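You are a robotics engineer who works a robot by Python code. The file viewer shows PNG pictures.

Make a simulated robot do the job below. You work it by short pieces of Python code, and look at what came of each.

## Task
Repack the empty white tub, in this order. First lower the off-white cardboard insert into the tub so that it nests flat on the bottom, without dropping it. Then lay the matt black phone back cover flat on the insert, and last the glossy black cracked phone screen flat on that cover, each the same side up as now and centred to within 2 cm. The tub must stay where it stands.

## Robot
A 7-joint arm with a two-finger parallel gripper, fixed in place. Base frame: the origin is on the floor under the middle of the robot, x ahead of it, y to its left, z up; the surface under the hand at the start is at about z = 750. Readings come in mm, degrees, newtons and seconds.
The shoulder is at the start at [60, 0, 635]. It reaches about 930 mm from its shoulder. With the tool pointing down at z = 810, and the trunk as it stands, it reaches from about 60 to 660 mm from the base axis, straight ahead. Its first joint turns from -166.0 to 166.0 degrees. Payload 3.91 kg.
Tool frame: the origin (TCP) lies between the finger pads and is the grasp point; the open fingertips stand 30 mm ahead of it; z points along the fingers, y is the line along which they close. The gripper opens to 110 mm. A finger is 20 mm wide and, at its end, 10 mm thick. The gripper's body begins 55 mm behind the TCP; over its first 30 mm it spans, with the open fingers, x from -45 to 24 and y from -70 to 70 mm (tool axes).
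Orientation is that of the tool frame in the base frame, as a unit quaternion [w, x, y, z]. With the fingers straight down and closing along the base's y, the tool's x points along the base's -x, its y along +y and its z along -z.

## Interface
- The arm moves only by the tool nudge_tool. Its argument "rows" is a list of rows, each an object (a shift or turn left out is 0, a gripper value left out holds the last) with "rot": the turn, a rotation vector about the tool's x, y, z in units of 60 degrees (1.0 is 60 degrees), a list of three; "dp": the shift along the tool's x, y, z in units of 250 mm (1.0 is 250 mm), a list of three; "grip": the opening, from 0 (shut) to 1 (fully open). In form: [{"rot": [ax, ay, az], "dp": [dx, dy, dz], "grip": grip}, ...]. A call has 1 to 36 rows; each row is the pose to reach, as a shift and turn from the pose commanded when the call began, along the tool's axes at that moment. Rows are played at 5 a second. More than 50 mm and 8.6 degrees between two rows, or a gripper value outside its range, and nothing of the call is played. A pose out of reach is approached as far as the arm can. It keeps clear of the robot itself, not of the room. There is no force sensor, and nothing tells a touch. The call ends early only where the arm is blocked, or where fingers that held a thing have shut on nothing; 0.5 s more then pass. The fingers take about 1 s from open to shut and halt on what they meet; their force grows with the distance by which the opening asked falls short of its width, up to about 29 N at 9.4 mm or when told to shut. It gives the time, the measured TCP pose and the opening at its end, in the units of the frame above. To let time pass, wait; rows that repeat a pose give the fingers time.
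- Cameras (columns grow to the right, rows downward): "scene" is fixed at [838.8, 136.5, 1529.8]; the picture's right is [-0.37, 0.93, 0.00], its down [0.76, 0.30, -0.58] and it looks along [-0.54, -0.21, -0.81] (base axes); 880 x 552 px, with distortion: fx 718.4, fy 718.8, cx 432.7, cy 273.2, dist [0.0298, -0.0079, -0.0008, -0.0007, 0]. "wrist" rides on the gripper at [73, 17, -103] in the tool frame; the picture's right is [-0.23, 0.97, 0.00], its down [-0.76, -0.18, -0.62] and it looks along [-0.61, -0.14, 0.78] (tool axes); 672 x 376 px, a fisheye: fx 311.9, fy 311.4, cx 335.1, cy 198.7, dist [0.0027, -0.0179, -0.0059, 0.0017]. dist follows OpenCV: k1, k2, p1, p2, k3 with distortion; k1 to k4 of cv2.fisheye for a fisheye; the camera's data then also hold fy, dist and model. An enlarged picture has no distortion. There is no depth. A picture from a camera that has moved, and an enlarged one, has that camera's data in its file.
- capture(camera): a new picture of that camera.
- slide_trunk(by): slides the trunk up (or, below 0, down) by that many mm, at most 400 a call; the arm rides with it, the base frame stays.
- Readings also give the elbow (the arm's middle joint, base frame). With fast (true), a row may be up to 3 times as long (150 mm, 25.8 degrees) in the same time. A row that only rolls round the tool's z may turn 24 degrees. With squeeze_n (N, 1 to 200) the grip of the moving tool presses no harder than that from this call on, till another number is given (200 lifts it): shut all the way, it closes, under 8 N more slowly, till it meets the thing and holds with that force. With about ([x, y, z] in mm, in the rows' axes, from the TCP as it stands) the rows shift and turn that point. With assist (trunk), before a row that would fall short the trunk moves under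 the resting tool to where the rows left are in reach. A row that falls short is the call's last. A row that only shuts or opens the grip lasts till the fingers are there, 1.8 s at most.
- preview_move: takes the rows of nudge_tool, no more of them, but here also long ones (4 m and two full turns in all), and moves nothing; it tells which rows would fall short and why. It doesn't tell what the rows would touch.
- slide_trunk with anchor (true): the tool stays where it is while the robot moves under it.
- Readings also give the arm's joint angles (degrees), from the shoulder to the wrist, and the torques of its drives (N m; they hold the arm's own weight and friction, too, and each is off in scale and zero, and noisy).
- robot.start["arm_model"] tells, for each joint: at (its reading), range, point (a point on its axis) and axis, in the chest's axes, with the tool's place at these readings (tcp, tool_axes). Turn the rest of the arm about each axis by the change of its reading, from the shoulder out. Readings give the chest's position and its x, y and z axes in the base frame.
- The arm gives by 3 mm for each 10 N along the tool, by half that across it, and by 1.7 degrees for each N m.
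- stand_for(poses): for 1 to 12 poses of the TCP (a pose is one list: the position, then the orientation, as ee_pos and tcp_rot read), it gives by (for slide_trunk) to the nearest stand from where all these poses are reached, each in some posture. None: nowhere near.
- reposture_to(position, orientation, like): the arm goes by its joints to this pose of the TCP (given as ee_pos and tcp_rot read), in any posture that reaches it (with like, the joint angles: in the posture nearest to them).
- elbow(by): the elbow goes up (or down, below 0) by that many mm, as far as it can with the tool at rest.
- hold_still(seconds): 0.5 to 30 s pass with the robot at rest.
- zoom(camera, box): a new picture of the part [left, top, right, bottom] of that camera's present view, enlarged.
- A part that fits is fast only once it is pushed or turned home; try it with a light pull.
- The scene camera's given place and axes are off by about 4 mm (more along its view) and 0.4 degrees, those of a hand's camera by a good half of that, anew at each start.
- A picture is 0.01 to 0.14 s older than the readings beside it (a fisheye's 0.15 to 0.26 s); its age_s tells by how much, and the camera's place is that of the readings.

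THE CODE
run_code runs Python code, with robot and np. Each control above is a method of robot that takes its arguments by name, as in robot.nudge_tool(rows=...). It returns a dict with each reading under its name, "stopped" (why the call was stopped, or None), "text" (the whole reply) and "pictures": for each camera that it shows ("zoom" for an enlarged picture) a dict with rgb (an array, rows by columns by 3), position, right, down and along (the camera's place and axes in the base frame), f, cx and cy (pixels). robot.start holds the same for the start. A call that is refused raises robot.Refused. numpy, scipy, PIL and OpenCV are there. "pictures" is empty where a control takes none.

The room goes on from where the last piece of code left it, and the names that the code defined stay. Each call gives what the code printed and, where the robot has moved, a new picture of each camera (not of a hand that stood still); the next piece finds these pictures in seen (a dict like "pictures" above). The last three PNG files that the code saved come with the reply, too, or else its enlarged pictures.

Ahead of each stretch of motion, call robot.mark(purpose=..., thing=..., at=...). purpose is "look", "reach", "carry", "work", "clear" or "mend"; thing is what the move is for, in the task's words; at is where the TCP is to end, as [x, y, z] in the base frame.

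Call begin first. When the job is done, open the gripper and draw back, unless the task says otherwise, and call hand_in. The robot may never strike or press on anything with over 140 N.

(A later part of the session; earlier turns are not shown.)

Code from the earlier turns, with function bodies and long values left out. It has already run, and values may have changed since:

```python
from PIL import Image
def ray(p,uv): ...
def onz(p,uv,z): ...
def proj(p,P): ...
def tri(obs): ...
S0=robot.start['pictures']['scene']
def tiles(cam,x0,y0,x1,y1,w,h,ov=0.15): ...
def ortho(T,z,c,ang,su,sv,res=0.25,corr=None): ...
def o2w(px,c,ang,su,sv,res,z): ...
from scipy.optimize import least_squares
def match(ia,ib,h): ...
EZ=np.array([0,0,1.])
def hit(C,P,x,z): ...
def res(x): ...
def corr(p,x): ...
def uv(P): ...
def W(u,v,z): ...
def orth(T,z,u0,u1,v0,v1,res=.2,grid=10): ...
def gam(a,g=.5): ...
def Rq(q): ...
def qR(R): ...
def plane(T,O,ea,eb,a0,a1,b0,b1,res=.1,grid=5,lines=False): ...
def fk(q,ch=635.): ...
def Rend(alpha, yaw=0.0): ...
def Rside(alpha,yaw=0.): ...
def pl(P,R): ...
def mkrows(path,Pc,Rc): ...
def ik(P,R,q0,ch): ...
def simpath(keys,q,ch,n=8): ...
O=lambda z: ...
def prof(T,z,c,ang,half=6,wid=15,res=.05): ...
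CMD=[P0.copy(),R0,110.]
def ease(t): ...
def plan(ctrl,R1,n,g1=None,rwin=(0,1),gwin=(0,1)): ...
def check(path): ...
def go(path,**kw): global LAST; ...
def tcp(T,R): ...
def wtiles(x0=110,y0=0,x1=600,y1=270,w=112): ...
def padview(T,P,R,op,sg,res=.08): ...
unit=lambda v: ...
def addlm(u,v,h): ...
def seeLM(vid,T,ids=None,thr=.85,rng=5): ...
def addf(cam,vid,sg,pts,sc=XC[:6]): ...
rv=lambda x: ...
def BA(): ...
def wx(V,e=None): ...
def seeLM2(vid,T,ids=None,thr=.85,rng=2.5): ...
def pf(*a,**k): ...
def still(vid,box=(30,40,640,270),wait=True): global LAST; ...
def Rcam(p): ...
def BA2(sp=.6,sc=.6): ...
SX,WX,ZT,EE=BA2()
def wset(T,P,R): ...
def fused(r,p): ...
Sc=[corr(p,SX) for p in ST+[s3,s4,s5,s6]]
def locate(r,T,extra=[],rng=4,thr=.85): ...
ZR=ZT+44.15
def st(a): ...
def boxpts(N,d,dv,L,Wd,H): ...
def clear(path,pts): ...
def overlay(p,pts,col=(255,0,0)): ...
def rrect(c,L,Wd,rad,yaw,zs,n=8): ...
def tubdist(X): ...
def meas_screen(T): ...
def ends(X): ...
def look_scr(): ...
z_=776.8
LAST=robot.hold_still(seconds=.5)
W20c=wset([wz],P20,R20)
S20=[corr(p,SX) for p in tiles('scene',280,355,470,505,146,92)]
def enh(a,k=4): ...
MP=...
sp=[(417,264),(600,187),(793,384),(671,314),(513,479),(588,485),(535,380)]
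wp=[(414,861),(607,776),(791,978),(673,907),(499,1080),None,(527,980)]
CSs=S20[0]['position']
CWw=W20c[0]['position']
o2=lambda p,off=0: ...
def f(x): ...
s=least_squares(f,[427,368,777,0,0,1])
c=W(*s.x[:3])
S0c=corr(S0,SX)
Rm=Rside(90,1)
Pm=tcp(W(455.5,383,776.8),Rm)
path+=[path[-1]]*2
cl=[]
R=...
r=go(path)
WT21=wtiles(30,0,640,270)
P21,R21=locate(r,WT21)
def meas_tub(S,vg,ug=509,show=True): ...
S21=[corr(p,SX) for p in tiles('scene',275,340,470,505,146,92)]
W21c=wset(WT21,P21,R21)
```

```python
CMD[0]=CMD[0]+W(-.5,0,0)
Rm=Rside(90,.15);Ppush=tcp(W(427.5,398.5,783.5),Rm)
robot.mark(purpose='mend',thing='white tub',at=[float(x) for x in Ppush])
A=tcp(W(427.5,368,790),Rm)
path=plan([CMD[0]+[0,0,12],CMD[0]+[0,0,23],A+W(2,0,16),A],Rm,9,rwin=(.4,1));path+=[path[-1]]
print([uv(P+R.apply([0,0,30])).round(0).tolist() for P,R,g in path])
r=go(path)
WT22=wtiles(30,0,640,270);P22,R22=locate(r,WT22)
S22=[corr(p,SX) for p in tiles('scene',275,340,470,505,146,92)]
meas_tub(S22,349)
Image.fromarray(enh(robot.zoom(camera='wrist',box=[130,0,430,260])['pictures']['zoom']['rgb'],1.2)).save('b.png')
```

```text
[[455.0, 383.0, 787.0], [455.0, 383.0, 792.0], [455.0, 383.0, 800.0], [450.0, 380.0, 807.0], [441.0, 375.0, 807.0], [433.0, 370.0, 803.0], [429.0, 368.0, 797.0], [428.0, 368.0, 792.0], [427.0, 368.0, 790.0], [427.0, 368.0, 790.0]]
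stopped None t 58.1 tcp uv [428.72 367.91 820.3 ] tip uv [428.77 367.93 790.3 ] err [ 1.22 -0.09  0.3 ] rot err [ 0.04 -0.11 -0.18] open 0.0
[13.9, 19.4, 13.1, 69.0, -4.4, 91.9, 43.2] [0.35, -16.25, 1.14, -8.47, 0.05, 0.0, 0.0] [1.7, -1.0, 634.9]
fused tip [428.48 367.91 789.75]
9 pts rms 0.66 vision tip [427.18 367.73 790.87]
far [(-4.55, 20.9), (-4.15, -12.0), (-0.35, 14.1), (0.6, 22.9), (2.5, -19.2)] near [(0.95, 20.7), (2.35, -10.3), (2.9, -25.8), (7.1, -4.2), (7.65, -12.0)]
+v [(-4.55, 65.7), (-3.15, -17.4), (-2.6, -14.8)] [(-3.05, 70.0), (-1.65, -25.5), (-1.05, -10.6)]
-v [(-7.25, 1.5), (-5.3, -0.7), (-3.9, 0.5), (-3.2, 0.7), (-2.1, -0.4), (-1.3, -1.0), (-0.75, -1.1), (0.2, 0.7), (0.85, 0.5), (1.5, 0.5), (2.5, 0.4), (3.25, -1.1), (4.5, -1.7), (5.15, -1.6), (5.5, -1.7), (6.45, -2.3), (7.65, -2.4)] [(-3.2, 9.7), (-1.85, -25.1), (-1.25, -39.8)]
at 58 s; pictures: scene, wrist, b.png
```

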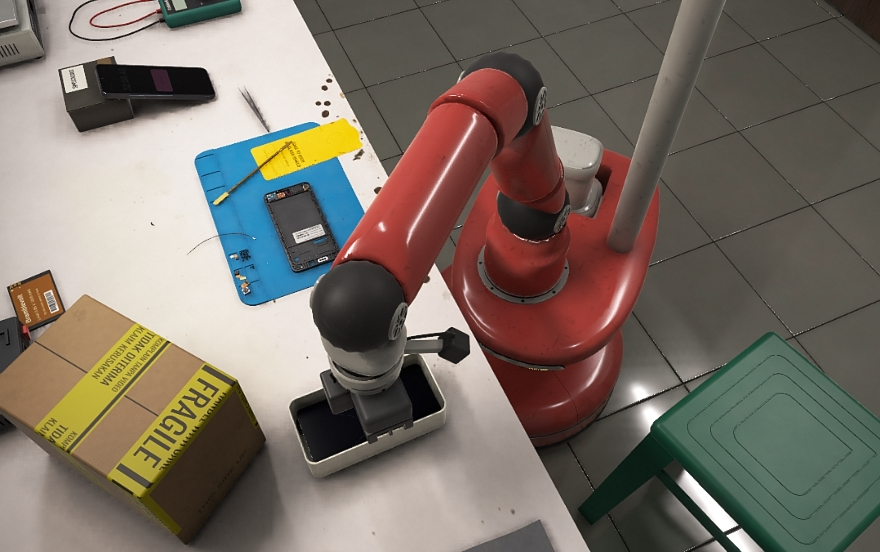

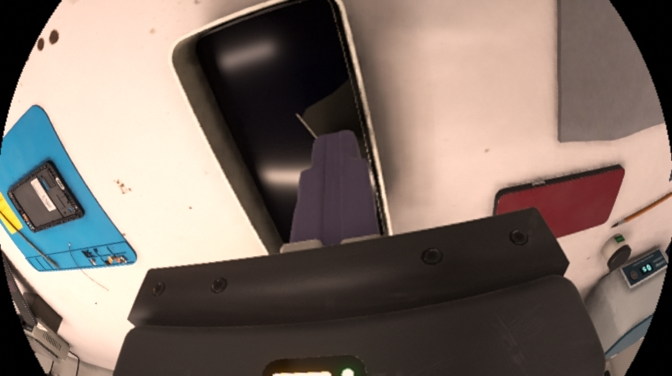

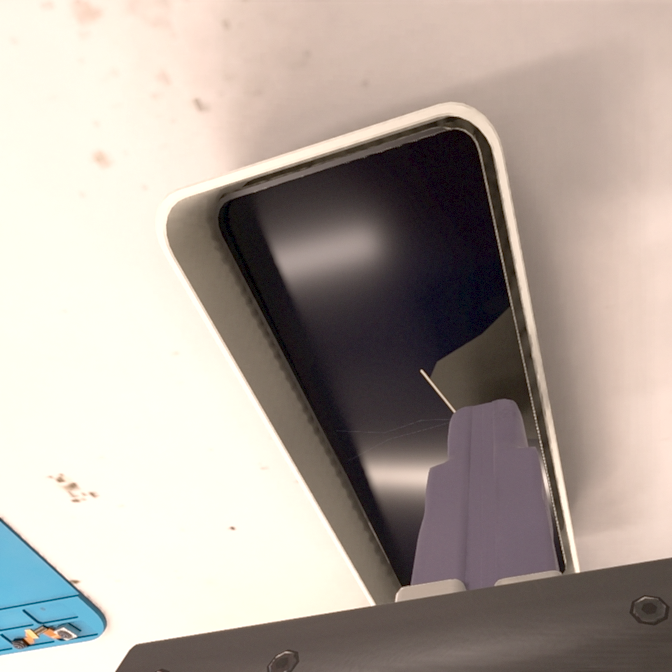

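```python
Ppush=CMD[0]+W(-1.0,31.0,-7)
path=plan([CMD[0]+W(0,1,-7),CMD[0]+W(0,10,-7),Ppush],Rm,10);path+=[path[-1]]*2
r=go(path)
WT23=wtiles(30,0,640,270);P23,R23=locate(r,WT23)
S23=[corr(p,SX) for p in tiles('scene',275,340,470,505,146,92)]
meas_tub(S23,370);print('start:');meas_tub(Sc,370)
RIM0=rrect((429,370),160,80,10,0,(ZR,))
za=corr(robot.zoom(camera='scene',box=[280,360,470,500])['pictures']['zoom'],SX)
overlay(dict(za,rgb=gam(za['rgb'],.6)),RIM0).save('a.png')
Image.fromarray(enh(np.vstack([orth(T,z_,340,520,320,420,.16) for T in (S23,wset(WT23,P23,R23))]),2)).save('o.png')
```

```text
stopped None t 60.6 tcp uv [427.38 398.24 811.4 ] tip uv [427.53 398.18 781.4 ] err [ 0.88 -0.76 -1.6 ] rot err [-0.12 -0.3  -0.07] open 0.0
[10.9, 22.9, 13.5, 65.0, -5.3, 92.5, 46.2] [0.2, -18.35, 1.56, -8.42, 0.07, -0.01, 0.05] [1.8, -0.9, 634.9]
fused tip [427.73 398.57 782.01]
8 pts rms 0.53 vision tip [426.87 398.5  783.18]
far [(-5.25, 28.3), (-4.9, -16.2), (-1.15, 16.4), (-0.05, 32.4), (1.9, -33.7)] near [(0.35, 18.2), (1.75, -10.5), (2.25, -26.0), (6.9, -13.2)]
+v [(-1.15, 67.4), (0.25, -18.6), (0.85, -13.3)] [(-0.95, 75.1), (0.45, -21.1)]
-v [(-3.6, 1.0), (-1.15, -6.1), (0.5, 1.0)] [(-1.15, 10.8), (0.2, -27.6), (0.85, -32.9)]
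start:
far [(-1.75, 20.9), (-0.3, 9.6), (1.25, -30.4)] near [(-0.25, 24.3)]
+v [(-0.85, 15.8), (0.5, -20.8), (1.1, -27.9)] [(-0.75, 30.6), (0.65, -23.7), (1.2, -18.4)]
-v [(-2.5, -15.3), (-1.0, 56.6), (0.35, -19.0), (0.95, -15.2)] [(-0.9, 10.2), (0.45, -22.3), (1.05, -18.5)]
at 61 s; pictures: scene, wrist, a.png, o.png
```

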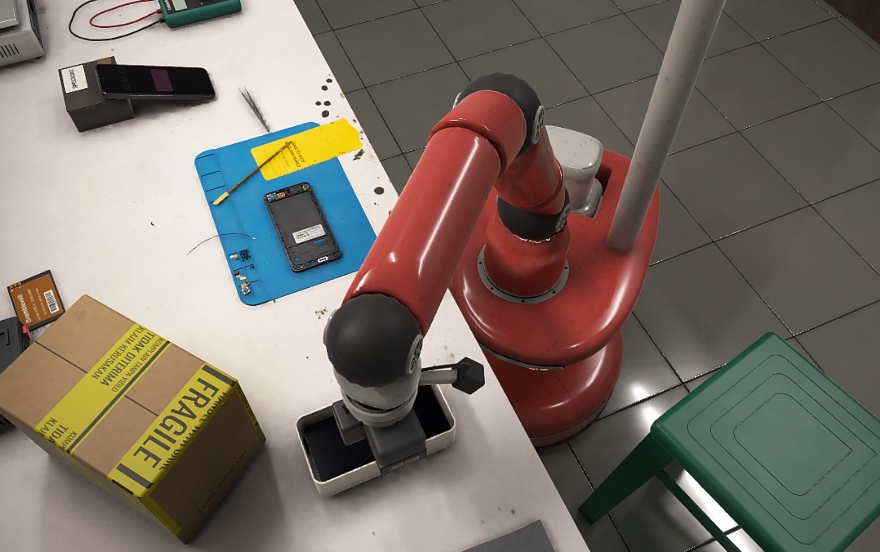

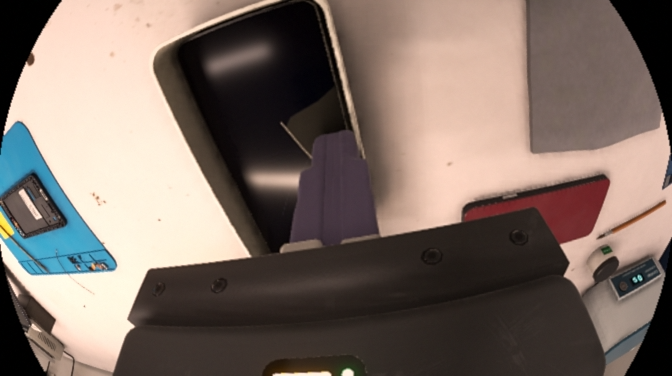

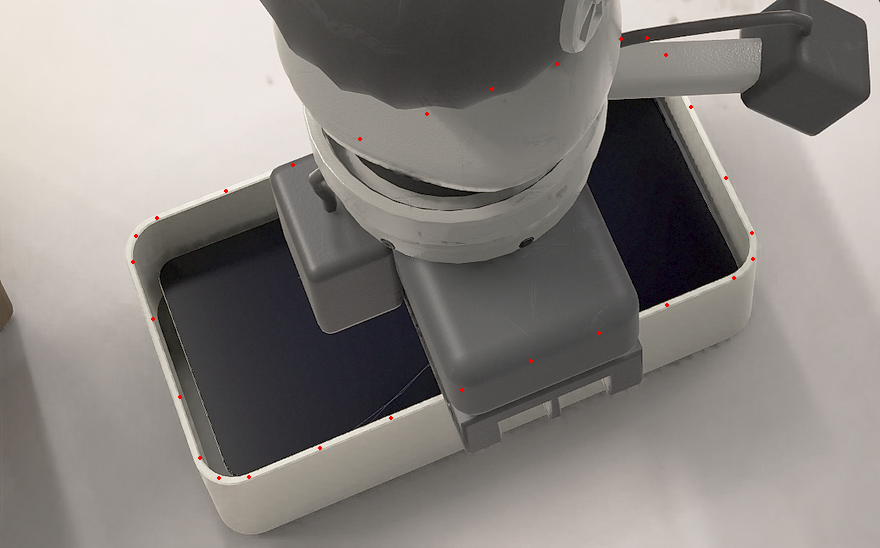

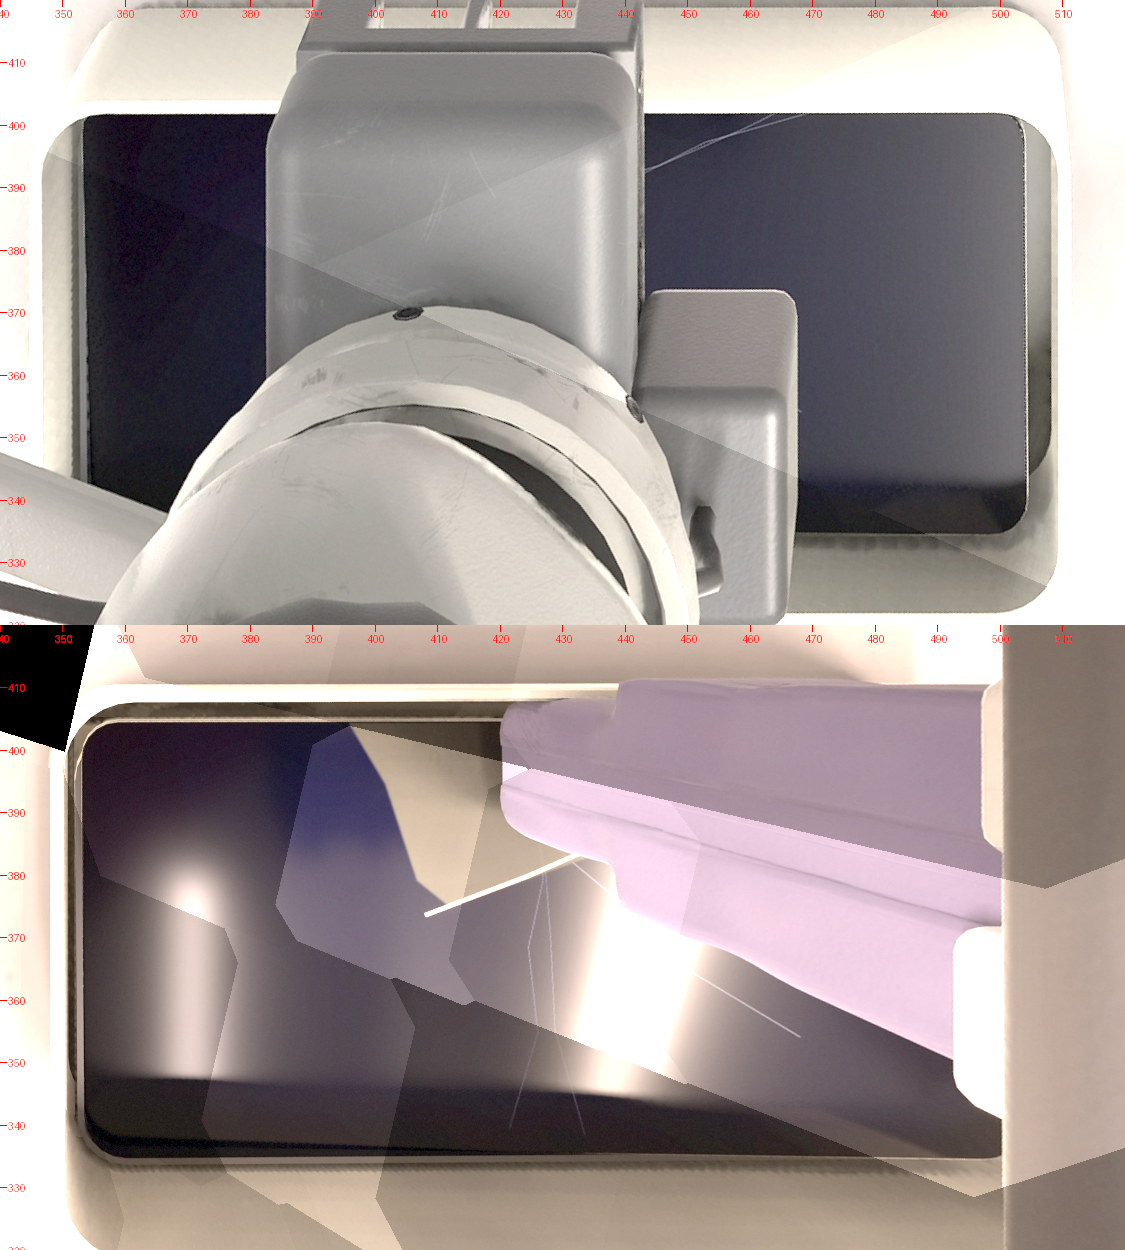

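```python
Ppr=CMD[0]+W(10,-8,-6.2)
robot.mark(purpose='mend',thing='glossy black cracked phone screen',at=[float(x) for x in Ppr])
path=plan([CMD[0]+W(0,-4,.5),CMD[0]+W(10,-8,1.5),Ppr],Rm,7);path+=[path[-1]]*2
r=go(path)
def look2():
    T=wtiles(30,0,640,270);P,R=locate(LAST,T);Tc=wset(T,P,R)
    S=[corr(p,SX) for p in tiles('scene',275,340,470,505,146,92)]
    meas_tub(S,370)
    print('S far',pf(S,z_,(503,345),0,4,4),pf(S,z_,(503,390),0,4,4),'-v',pf(S,z_,(488,334),90,4,5))
    print('W -v',pf(Tc,z_,(370,335),90,5,5),pf(Tc,z_,(480,335),90,5,5),'+v',pf(Tc,z_,(380,404),90,4,5),'near',pf(Tc,z_,(353,350),0,4,5),pf(Tc,z_,(353,385),0,4,5))
    Image.fromarray(enh(np.vstack([orth(q,z_,340,520,320,420,.16) for q in (S,Tc)]),2)).save('o.png')
    Image.fromarray(enh(robot.zoom(camera='wrist',box=[140,0,350,150])['pictures']['zoom']['rgb'],2)).save('b.png')
    return P,R,Tc,S
P24,R24,W24c,S24=look2()
```

```text
stopped None t 62.5 tcp uv [437.56 392.73 806.4 ] tip uv [437.64 392.69 776.4 ] err [ 1.06  1.73 -0.4 ] rot err [-0.06 -0.15 -0.07] open 0.0
[11.8, 23.5, 13.0, 65.2, -5.2, 91.6, 44.9] [0.05, -16.78, 1.38, -7.91, 0.05, 0.21, 0.03] [1.8, -1.0, 634.9]
fused tip [437.93 393.35 776.59]
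8 pts rms 0.54 vision tip [437.75 392.62 776.91]
far [(-5.45, 20.3), (-1.15, 17.9), (-0.05, 29.0), (1.85, -33.7)] near [(0.3, 18.2), (1.75, -11.5), (2.25, -27.9), (6.7, -10.3)]
+v [(-1.15, 66.1), (0.25, -16.7), (0.85, -13.4)] [(-0.95, 77.5), (0.45, -21.2)]
-v [(-5.45, -18.0), (-1.15, 11.4)] [(-1.15, 10.7), (0.2, -27.6), (0.85, -33.2)]
S far [(0.75, -20.0), (1.25, -13.0)] [(0.65, 24.4)] -v [(-2.7, -2.3), (-0.05, -4.3), (3.8, 1.0)]
W -v [(-4.05, -3.6), (-1.7, -3.4), (4.05, 14.2)] [(-3.55, -3.5), (-1.1, 3.8), (-0.75, -8.1)] +v [(0.55, 27.3), (0.85, -20.9)] near [(-2.75, -5.2), (-2.1, -15.0), (-0.55, 4.0), (0.25, -12.4), (1.2, 2.4)] [(-2.7, -4.4), (-2.0, -5.2), (-0.9, -1.5), (-0.45, 1.9), (0.0, -8.2)]
at 63 s; pictures: scene, wrist, o.png, b.png
```

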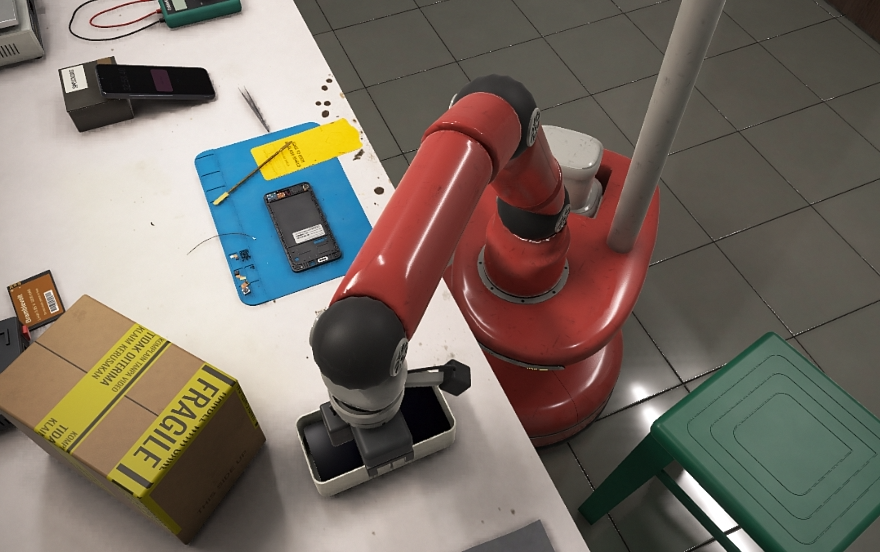

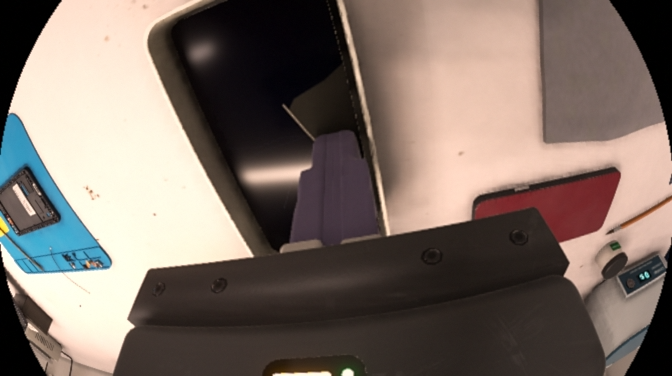

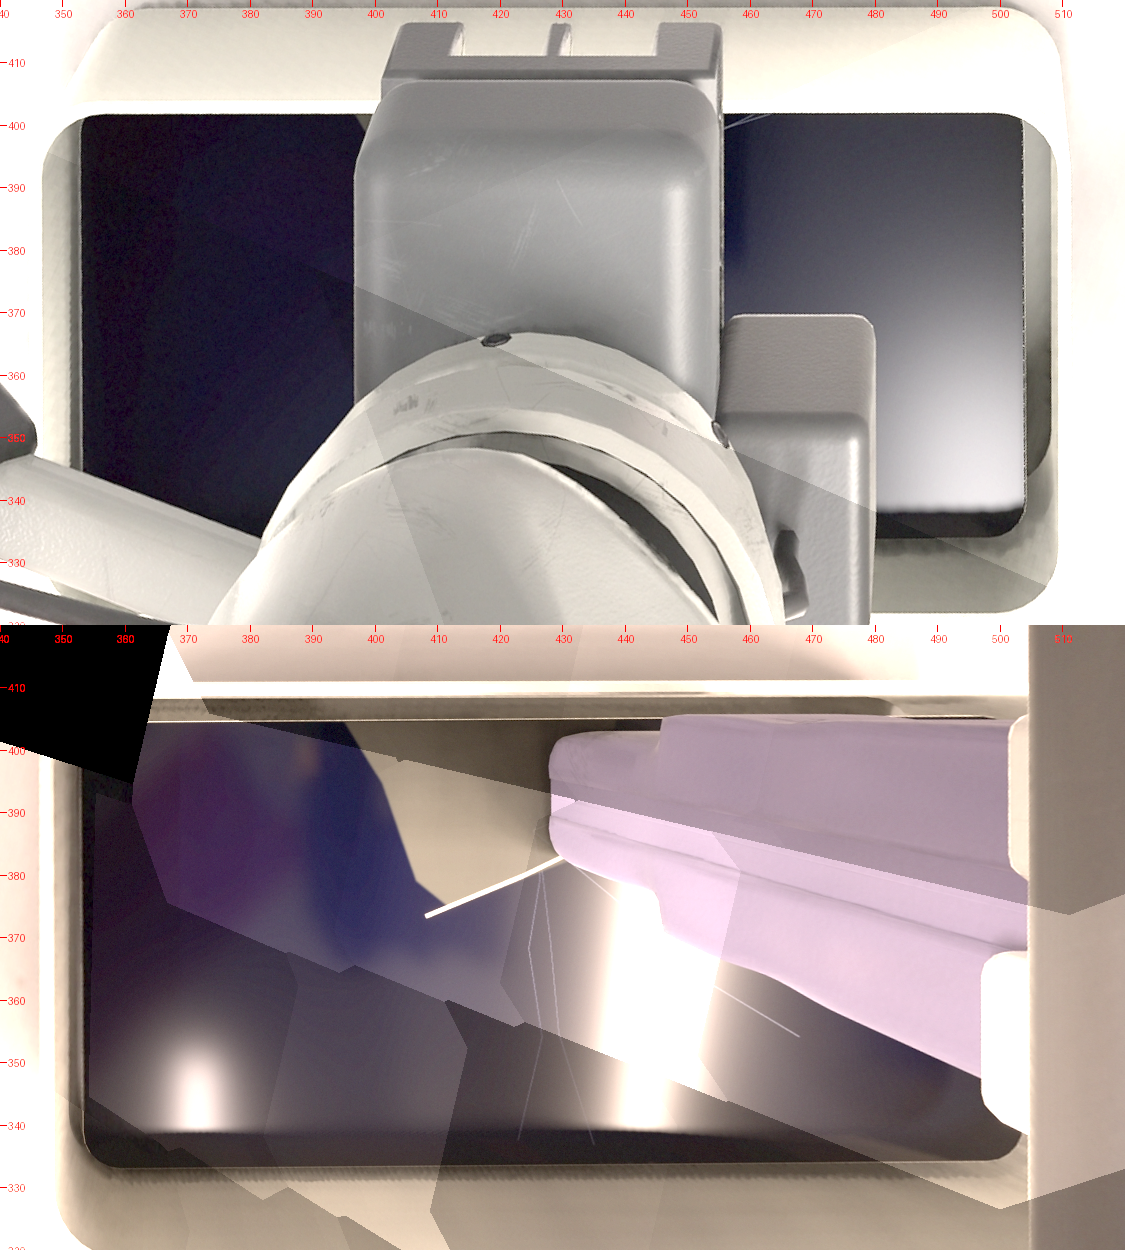

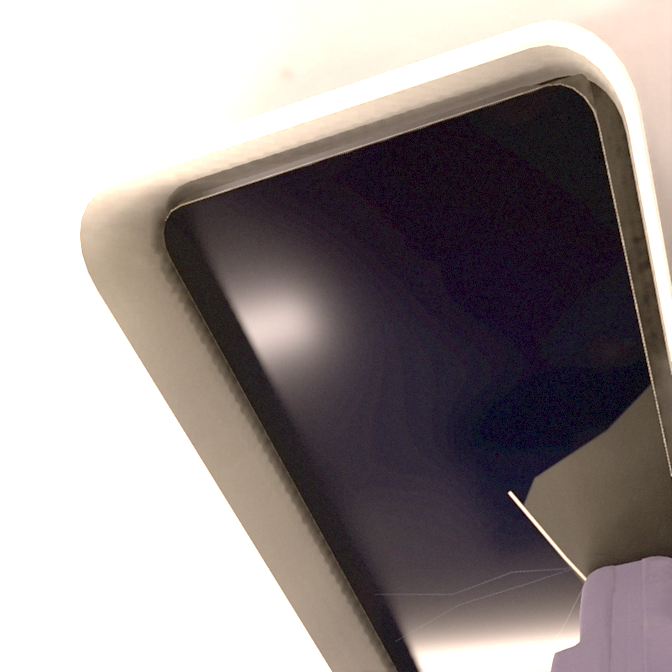

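```python
Pend=tcp(W(350,335,885),Rm)
robot.mark(purpose='clear',thing='glossy black cracked phone screen',at=[float(x) for x in Pend])
path=plan([CMD[0]+W(-1,0,30),CMD[0]+W(-2,0,75),Pend],Rm,13,110,gwin=(.42,.95));path+=[path[-1]]*2
print([(uv(P+R.apply([0,0,30])).round(0).tolist(),round(g)) for P,R,g in path])
r=go(path,squeeze_n=200)
LAST=robot.hold_still(seconds=1.0)
T=wtiles(30,0,640,270);P25,R25=locate(LAST,T);W25c=wset(T,P25,R25)
S25=[corr(p,SX) for p in tiles('scene',275,340,470,505,146,92)]
meas_tub(S25,370)
for n,q in(('S',S25),('W',W25c)):
    print(n,'far',pf(q,z_,(503,345),0,5,4),pf(q,z_,(503,392),0,5,4),'-v',pf(q,z_,(370,334),90,4,5),pf(q,z_,(488,334),90,4,5))
Image.fromarray(enh(np.vstack([orth(q,z_,340,520,320,415,.16) for q in (S25,W25c)]),2)).save('o.png')
za=corr(robot.zoom(camera='scene',box=[280,360,470,500])['pictures']['zoom'],SX)
overlay(dict(za,rgb=gam(za['rgb'],.6)),RIM0).save('a.png')
d=np.abs(robot.capture(camera='scene')['pictures']['scene']['rgb'].astype(int)-S0['rgb'].astype(int)).max(2)
Image.fromarray(np.clip(d*3,0,255).astype(np.uint8)).save('d.png')
```

```text
[([436.0, 391.0, 779.0], 0), ([436.0, 391.0, 787.0], 0), ([436.0, 391.0, 798.0], 0), ([435.0, 391.0, 814.0], 0), ([435.0, 391.0, 832.0], 0), ([424.0, 384.0, 847.0], 9), ([409.0, 374.0, 858.0], 25), ([393.0, 364.0, 866.0], 41), ([379.0, 354.0, 873.0], 57), ([367.0, 346.0, 878.0], 72), ([358.0, 340.0, 882.0], 88), ([352.0, 336.0, 884.0], 104), ([350.0, 335.0, 885.0], 110), ([350.0, 335.0, 885.0], 110), ([350.0, 335.0, 885.0], 110)]
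stopped None t 65.6 tcp uv [351.71 336.02 913.8 ] tip uv [351.87 335.95 883.8 ] err [ 1.71  1.02 -1.2 ] rot err [-0.12 -0.3  -0.07] open 109.9
[11.8, 9.5, 12.6, 66.4, -2.3, 103.9, 45.0] [0.16, -12.49, 1.23, -8.09, 0.1, 0.07, 0.04] [1.4, -0.9, 634.9]
fused tip [352.43 335.82 883.48]
9 pts rms 0.24 vision tip [352.46 335.43 883.64]
far [(-5.45, 18.0), (-1.15, 16.9), (-0.6, 7.7), (-0.1, 31.0), (1.85, -33.9)] near [(0.35, 23.7), (2.25, -24.3), (5.75, -6.3), (6.55, -19.0)]
+v [(-1.15, 76.9), (0.25, -22.1), (0.8, -16.4)] [(-0.95, 77.8), (0.45, -19.0), (1.0, -13.5)]
-v [(-1.3, 8.6), (0.05, -21.0), (0.65, -34.3)] [(-1.15, 11.2), (0.2, -24.7), (0.8, -32.2)]
S far [(0.7, -21.7), (1.2, -11.7), (4.65, 5.1)] [(0.6, 24.1)] -v [(-3.1, -3.7), (-2.3, -2.4), (-0.9, -4.0)] [(-2.75, -3.2), (-0.15, -4.7)]
W far [(0.35, 6.3), (0.9, -2.6), (1.65, 6.7)] [(-0.05, 8.1), (0.55, -2.2), (1.3, 7.3), (4.65, 2.1)] -v [(-3.45, -6.2), (-1.8, -3.5), (-1.4, 3.2), (-1.0, -8.6)] [(-3.25, -4.2), (-1.0, -4.6), (-0.55, 4.2), (-0.1, -10.6)]
at 67 s; pictures: scene, wrist, o.png, a.png, d.png
```

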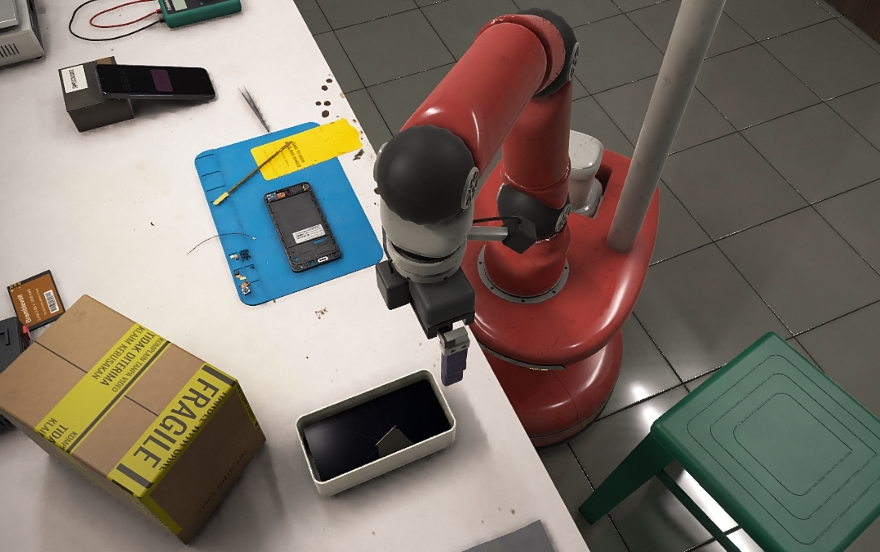

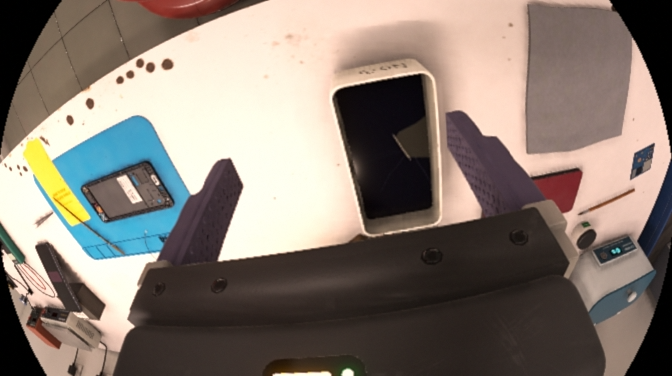

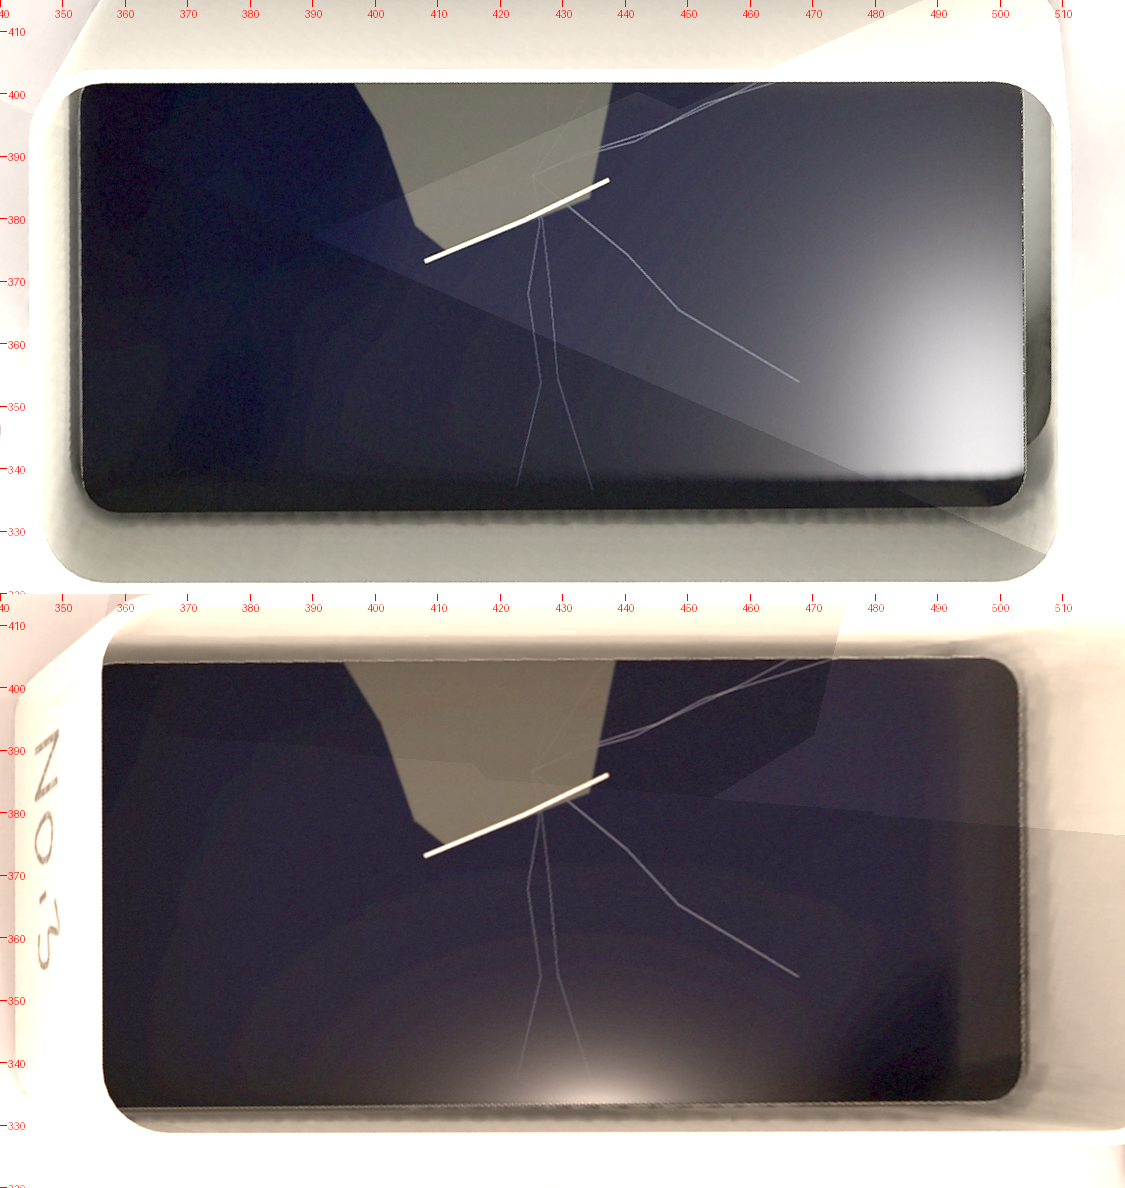

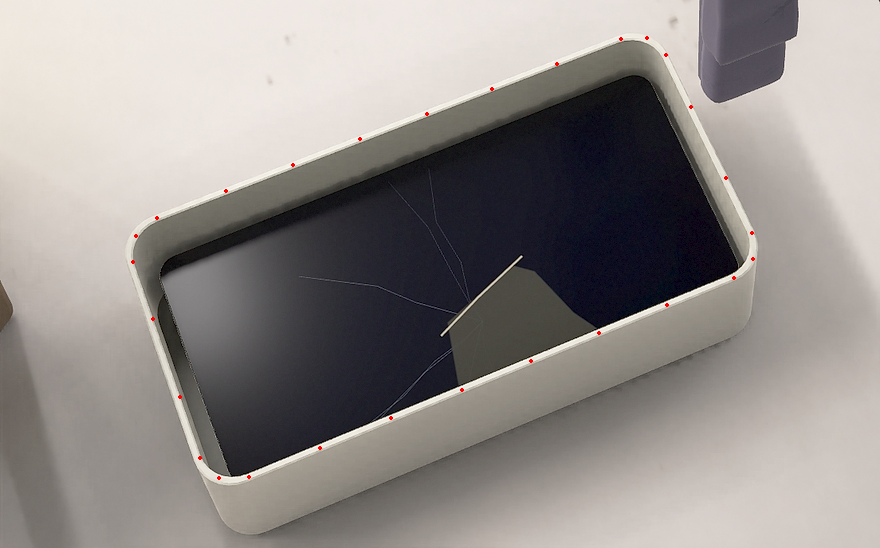

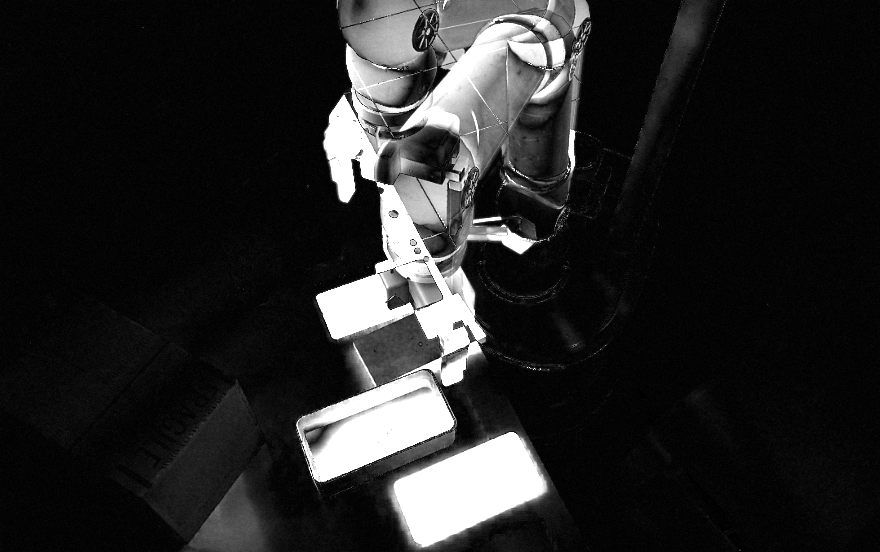

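Request:
hand_in()

```text
Handed in.
```

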